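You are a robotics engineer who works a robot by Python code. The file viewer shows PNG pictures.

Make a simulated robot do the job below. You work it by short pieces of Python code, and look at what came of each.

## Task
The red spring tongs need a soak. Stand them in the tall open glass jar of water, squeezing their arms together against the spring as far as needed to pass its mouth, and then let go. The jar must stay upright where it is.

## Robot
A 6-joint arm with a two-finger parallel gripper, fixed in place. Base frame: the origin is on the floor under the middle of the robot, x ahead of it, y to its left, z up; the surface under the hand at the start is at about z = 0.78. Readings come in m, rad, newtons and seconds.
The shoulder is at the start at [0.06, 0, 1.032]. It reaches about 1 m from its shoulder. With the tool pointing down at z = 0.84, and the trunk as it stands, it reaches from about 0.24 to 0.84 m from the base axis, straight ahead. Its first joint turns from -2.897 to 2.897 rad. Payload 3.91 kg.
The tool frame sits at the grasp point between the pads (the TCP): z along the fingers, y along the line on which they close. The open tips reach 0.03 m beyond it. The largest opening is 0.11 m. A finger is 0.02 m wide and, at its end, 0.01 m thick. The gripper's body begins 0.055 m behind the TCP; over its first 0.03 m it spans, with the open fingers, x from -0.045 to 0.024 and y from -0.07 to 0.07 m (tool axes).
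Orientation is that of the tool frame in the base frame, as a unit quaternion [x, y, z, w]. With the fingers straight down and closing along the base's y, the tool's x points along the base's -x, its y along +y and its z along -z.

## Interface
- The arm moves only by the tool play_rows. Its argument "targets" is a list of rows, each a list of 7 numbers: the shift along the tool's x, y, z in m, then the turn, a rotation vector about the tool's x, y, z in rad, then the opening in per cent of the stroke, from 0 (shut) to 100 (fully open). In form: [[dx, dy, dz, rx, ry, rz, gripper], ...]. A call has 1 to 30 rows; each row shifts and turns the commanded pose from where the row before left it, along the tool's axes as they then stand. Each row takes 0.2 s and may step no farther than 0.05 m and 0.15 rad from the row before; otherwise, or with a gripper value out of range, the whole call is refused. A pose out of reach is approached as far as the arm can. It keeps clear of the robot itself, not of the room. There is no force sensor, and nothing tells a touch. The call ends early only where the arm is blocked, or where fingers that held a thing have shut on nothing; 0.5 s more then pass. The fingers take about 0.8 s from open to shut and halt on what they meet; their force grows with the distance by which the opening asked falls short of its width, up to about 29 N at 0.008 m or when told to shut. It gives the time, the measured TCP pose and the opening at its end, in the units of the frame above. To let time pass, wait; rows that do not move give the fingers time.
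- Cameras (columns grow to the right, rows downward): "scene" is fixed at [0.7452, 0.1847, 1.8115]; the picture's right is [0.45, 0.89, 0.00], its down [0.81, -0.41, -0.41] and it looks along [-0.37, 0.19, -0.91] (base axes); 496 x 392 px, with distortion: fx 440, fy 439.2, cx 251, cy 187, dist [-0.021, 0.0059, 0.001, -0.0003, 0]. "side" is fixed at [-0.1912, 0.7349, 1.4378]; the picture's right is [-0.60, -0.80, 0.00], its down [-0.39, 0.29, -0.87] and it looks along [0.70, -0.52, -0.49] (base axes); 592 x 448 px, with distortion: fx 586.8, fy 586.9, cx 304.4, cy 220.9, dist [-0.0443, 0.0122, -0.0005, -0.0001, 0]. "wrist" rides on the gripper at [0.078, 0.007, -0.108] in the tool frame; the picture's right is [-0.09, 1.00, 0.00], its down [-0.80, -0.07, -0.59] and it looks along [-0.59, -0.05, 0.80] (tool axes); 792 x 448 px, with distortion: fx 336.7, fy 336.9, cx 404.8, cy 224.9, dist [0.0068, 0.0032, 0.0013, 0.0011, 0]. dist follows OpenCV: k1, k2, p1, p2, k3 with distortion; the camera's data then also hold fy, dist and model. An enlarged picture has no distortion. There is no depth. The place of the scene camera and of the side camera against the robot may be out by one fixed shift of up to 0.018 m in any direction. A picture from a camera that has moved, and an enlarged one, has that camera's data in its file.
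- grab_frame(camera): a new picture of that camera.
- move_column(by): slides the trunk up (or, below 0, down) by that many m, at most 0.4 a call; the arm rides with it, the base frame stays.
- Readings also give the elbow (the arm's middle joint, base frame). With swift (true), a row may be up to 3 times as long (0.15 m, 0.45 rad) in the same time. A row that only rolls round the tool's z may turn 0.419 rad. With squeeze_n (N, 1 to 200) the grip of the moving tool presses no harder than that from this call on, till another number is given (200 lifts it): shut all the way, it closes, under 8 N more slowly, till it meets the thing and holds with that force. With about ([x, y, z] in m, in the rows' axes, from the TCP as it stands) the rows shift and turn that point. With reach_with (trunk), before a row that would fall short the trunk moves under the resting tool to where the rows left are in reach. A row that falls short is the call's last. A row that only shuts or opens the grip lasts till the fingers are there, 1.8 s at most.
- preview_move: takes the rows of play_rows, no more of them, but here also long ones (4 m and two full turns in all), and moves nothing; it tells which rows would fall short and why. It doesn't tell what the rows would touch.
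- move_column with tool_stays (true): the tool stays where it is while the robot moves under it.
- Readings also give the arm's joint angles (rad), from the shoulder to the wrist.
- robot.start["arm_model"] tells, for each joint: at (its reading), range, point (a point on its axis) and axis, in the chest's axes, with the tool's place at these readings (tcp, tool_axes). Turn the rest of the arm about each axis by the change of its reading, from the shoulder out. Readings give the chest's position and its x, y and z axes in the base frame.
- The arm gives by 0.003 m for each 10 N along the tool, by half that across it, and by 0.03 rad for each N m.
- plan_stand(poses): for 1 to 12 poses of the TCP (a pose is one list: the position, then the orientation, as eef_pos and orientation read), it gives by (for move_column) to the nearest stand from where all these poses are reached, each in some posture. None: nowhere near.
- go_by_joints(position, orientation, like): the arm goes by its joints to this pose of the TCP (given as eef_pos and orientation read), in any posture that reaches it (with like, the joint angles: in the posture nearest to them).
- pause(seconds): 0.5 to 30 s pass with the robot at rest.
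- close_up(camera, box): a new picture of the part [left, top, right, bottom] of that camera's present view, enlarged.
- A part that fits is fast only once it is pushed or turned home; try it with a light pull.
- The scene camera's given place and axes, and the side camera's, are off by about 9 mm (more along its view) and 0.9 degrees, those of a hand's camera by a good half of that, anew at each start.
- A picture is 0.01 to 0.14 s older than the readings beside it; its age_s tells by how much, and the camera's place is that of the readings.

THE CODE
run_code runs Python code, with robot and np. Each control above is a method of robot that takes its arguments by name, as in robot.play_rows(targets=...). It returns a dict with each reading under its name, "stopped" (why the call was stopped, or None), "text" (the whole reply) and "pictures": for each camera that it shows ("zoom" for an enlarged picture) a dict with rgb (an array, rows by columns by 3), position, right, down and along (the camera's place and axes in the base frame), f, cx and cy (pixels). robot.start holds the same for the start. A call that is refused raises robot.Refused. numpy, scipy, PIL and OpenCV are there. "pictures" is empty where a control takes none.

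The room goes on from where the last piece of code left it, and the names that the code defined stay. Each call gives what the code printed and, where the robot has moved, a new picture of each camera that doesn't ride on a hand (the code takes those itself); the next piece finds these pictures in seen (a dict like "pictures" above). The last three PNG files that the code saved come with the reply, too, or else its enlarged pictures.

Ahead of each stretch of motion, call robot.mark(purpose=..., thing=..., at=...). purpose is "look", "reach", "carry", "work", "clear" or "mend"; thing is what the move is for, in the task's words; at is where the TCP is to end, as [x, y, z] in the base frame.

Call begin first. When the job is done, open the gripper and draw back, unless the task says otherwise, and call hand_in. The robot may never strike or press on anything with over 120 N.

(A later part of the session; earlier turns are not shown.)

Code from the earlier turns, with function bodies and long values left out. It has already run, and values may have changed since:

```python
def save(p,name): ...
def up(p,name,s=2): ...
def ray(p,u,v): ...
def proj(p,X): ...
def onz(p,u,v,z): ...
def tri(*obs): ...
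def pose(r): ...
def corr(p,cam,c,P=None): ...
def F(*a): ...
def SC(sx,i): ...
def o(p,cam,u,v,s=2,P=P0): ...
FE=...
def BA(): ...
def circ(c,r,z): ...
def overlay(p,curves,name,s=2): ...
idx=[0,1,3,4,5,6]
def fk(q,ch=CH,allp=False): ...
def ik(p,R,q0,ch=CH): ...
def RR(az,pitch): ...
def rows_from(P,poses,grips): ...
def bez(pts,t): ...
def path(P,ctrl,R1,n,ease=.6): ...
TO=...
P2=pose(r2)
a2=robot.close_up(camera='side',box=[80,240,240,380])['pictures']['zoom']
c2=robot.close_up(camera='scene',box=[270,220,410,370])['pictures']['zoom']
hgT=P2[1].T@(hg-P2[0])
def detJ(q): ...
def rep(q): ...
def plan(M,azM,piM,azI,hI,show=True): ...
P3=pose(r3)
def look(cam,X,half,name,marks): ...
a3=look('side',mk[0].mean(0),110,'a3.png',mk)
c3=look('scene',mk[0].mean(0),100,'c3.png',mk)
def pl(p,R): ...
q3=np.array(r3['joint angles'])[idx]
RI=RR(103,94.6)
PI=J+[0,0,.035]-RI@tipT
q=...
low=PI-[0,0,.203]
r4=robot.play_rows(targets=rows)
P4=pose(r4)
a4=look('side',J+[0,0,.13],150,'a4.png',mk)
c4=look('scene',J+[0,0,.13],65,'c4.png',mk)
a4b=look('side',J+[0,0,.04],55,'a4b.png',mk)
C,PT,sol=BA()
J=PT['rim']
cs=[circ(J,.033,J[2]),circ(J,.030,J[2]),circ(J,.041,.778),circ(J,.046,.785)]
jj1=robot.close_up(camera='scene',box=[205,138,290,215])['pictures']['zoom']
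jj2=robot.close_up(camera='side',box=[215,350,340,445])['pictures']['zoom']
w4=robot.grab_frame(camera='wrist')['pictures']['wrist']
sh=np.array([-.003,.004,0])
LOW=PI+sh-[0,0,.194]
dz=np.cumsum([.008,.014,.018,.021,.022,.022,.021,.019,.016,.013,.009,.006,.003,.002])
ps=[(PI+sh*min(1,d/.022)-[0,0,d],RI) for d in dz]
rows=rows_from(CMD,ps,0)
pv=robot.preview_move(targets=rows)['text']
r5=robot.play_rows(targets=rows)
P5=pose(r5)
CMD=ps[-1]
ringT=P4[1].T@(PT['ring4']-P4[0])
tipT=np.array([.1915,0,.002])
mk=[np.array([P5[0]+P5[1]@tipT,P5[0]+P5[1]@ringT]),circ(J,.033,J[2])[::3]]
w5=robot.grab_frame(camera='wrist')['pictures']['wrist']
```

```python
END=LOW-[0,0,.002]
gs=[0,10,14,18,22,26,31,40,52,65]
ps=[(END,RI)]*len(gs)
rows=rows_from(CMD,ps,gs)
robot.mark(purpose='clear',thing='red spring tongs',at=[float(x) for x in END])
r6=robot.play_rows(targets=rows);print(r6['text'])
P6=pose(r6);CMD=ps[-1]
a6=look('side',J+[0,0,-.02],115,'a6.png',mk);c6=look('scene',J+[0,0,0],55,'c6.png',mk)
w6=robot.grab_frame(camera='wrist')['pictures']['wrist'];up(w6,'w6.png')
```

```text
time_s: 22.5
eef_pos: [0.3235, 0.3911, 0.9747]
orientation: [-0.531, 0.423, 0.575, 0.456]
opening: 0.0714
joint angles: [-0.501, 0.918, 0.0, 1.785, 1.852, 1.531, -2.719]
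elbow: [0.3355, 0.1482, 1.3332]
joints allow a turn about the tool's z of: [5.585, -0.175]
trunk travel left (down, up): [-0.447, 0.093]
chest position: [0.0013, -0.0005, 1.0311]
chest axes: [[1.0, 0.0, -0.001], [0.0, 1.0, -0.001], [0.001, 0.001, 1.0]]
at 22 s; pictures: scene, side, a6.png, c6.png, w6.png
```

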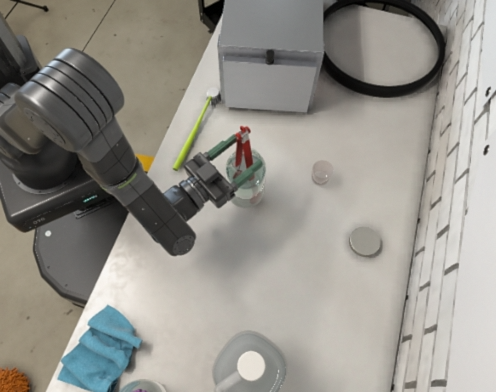

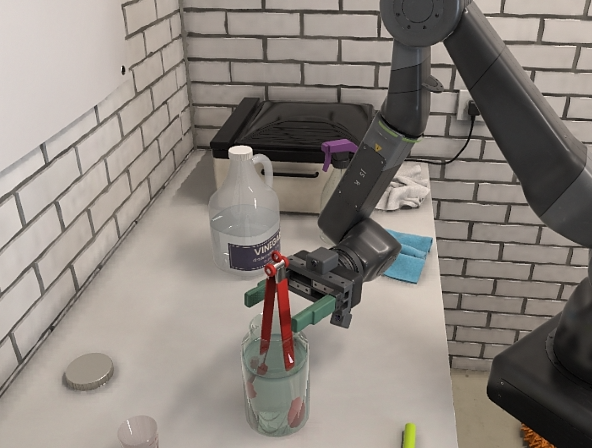

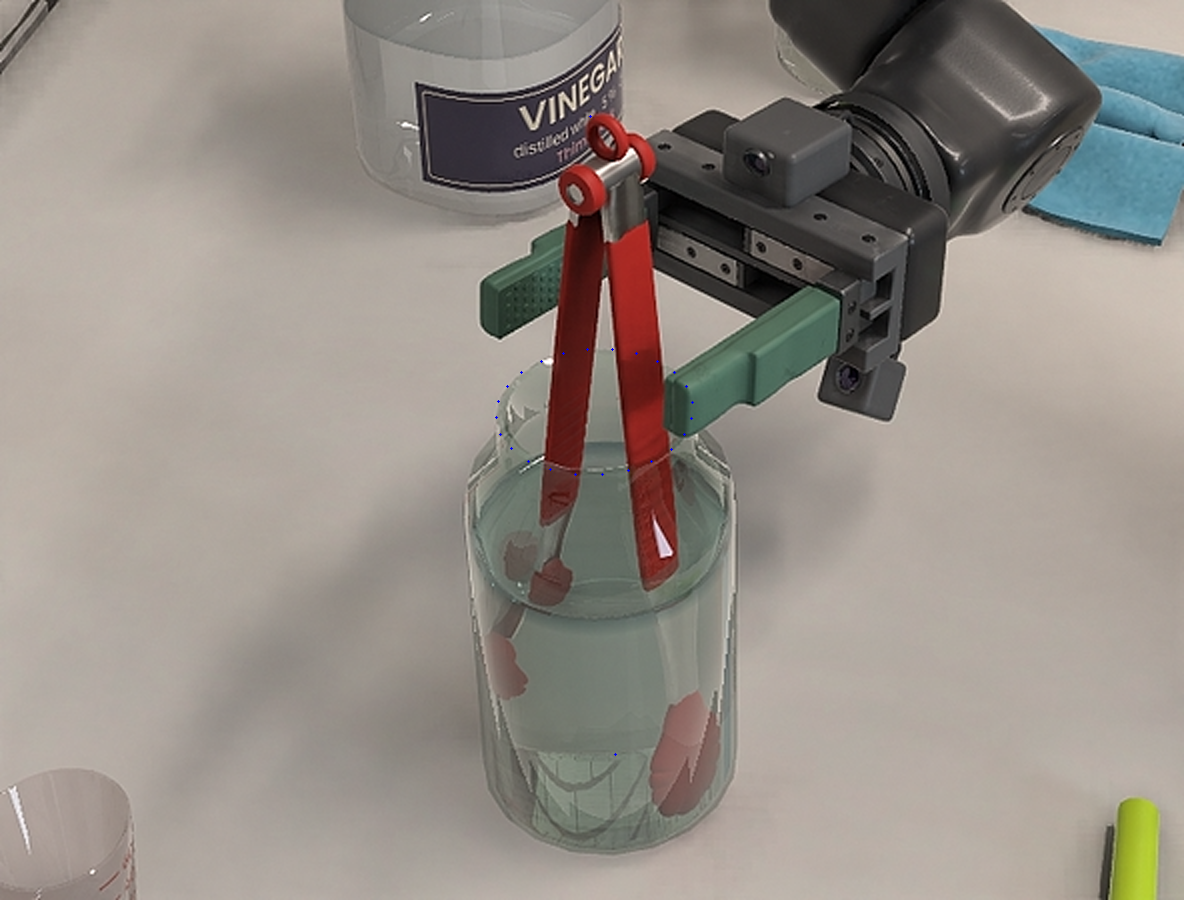

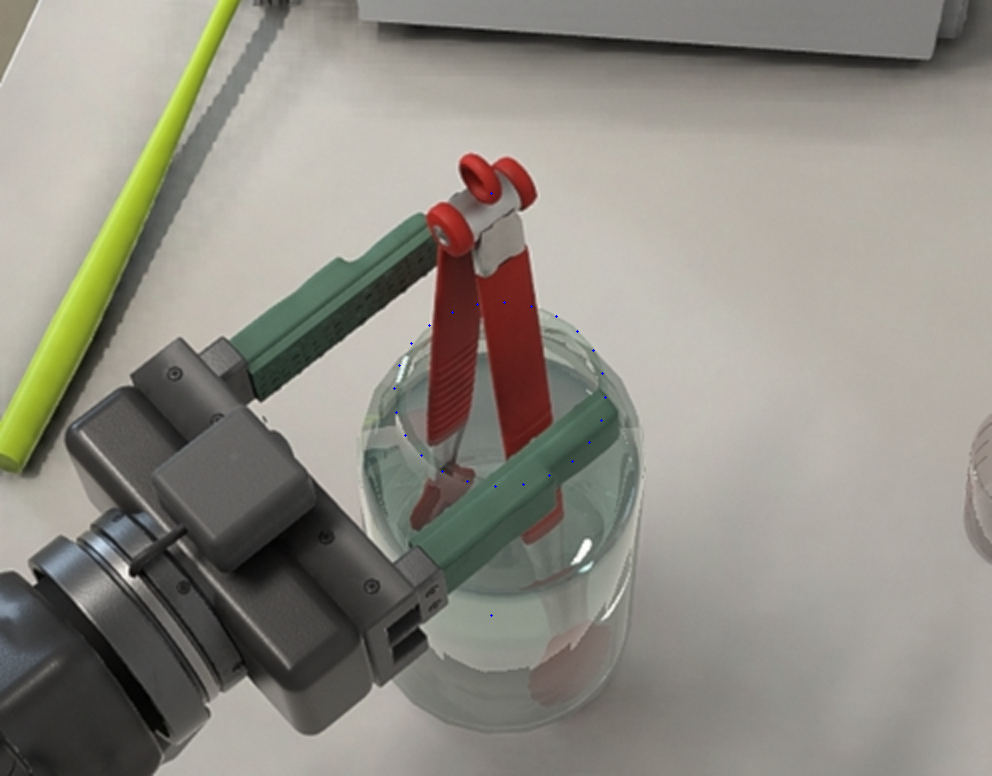

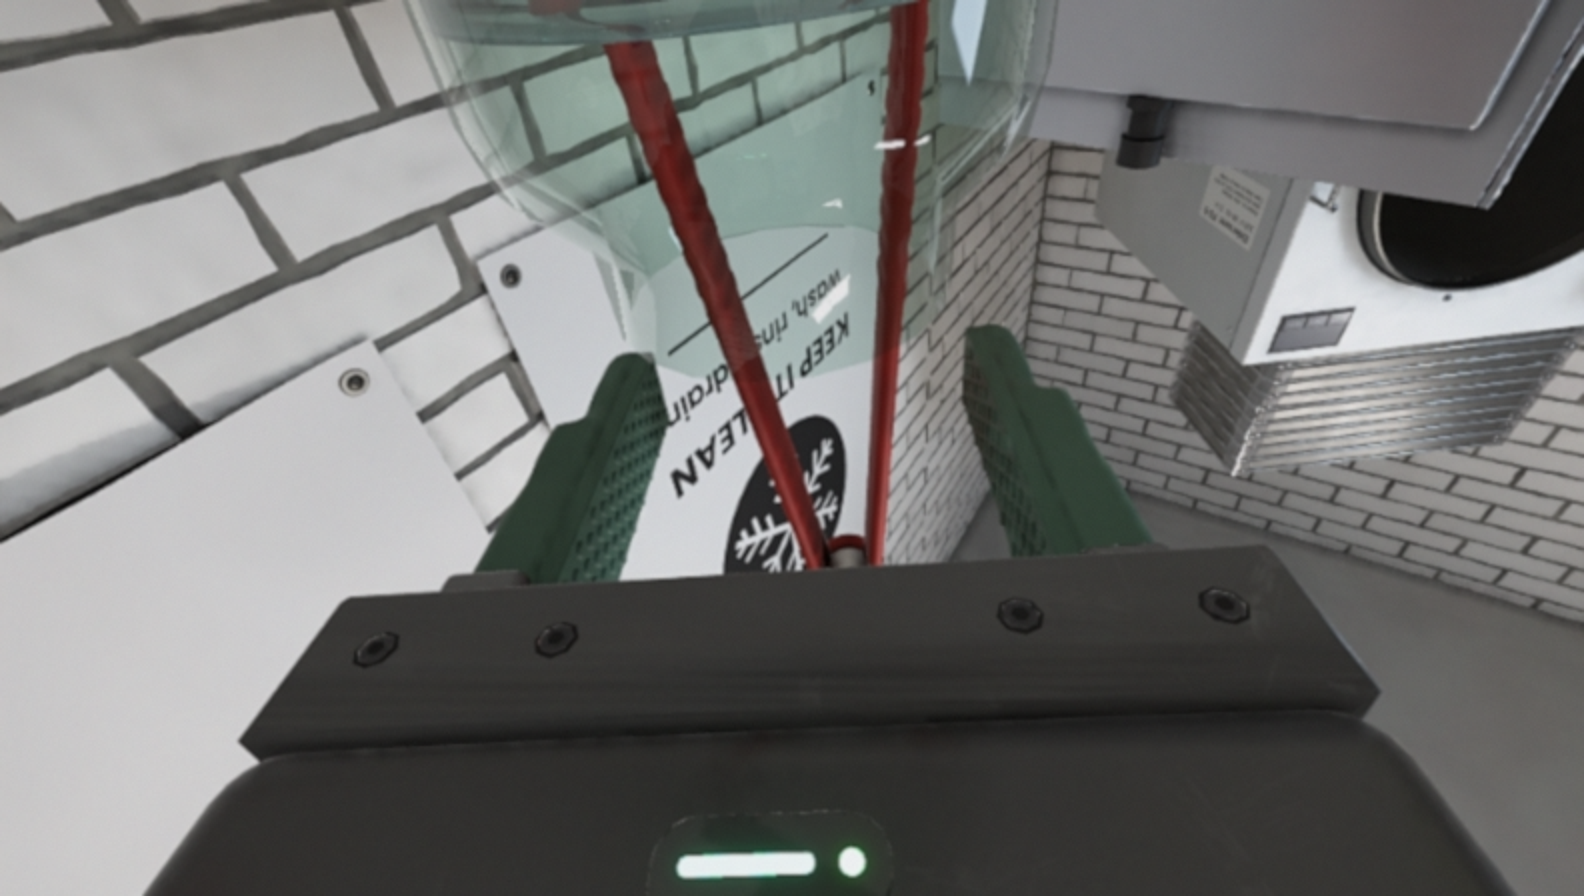

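```python
back=-RI[:,2].copy();back[2]=0;back/=np.linalg.norm(back)
OUT=END+back*.14+[0,0,.08]
ps=path(CMD,[END+back*.08+[0,0,.01],OUT],RI,8)
rows=rows_from(CMD,ps,[72,80,90,100,100,100,100,100])
q=np.array(r6['joint angles'])[idx]
for a,b in ps:q,e=ik(a,b,q)
print(q,e,fk(q,allp=True)[2][4])
pv=robot.preview_move(targets=rows)['text'];assert 'every row is in reach' in pv,pv
robot.mark(purpose='clear',thing='red spring tongs',at=[float(x) for x in OUT])
r7=robot.play_rows(targets=rows);print(r7['text'])
a7=look('side',J+[0,0,-.02],115,'a7.png',mk[1:]);c7=look('scene',J+[0,0,0],55,'c7.png',mk[1:])
```

```text
[-0.1638  0.6758  1.8454  1.5661  1.6723 -2.518 ] 1.4789784194504935e-11 [0.4018 0.0558 1.0386]
time_s: 24.6
eef_pos: [0.3547, 0.2523, 1.0547]
orientation: [-0.53, 0.421, 0.576, 0.458]
opening: 0.1096
joint angles: [-0.159, 0.677, 0.0, 1.848, 1.564, 1.681, -2.525]
elbow: [0.2825, 0.0351, 1.3972]
joints allow a turn about the tool's z of: [5.411, -0.349]
trunk travel left (down, up): [-0.447, 0.093]
chest position: [0.0013, -0.0011, 1.0311]
chest axes: [[1.0, 0.0, -0.001], [0.0, 1.0, -0.0004], [0.001, 0.0004, 1.0]]
at 25 s; pictures: scene, side, a7.png, c7.png
```

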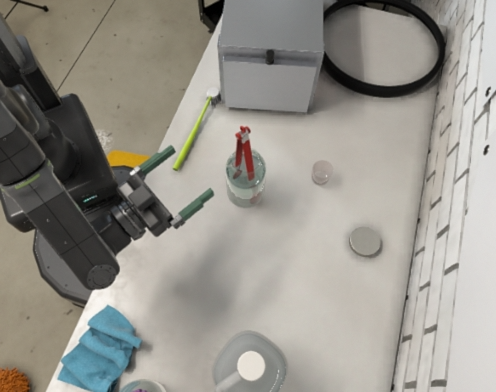

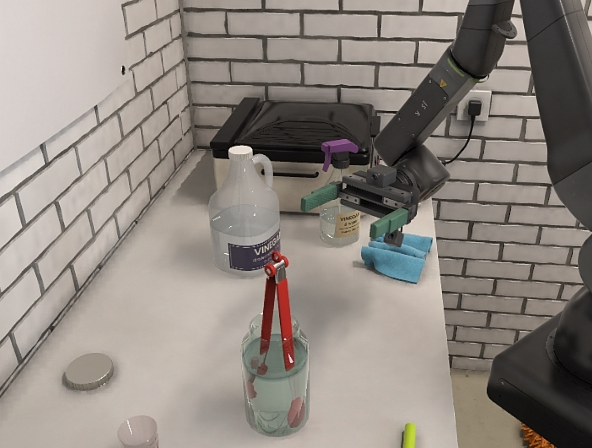

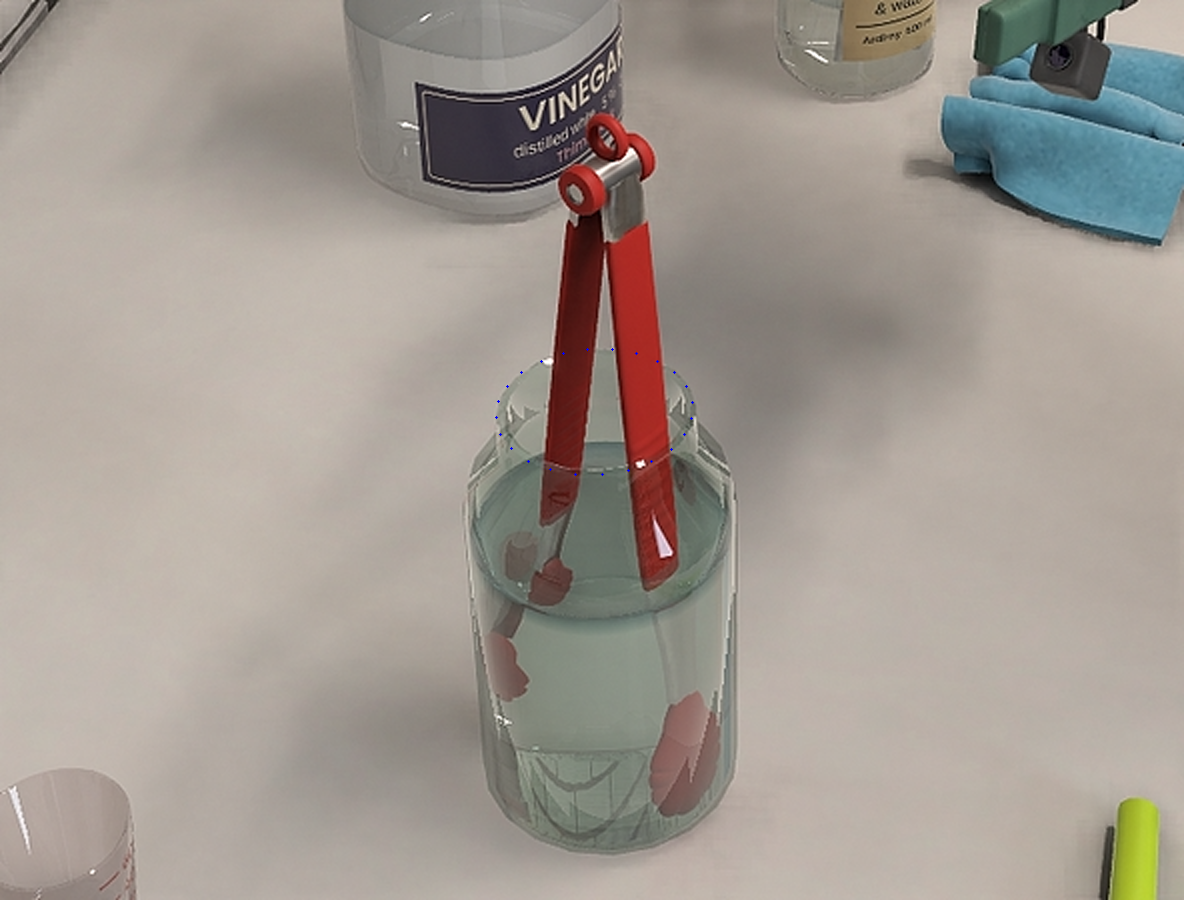

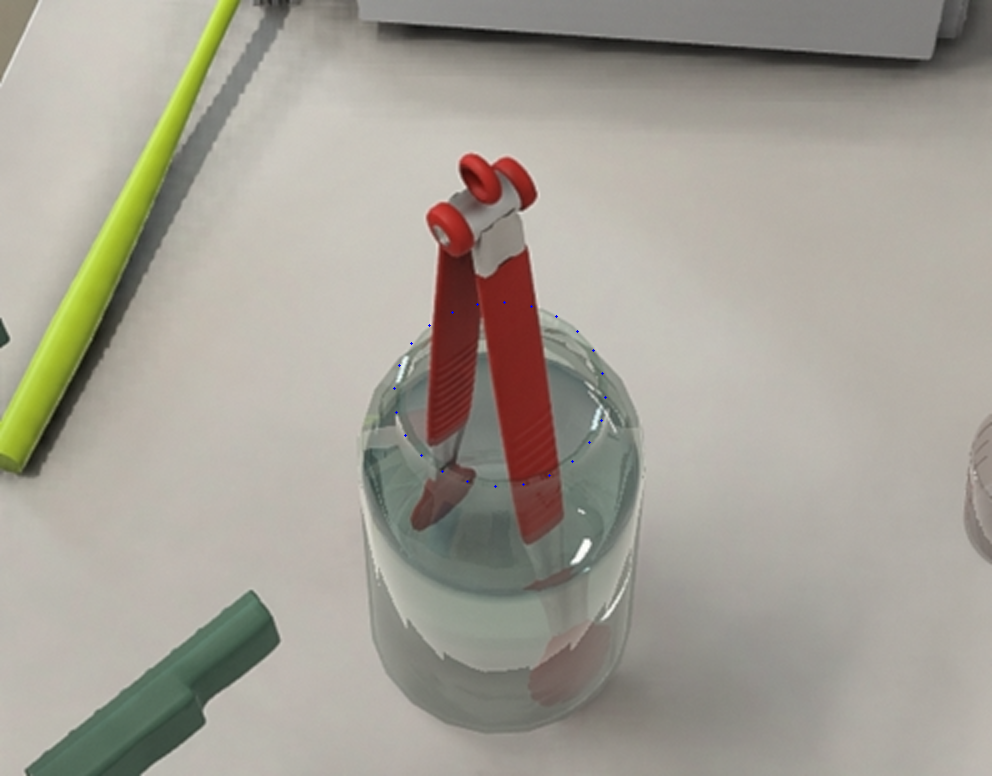

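Request:
hand_in()

```text
Handed in.
```

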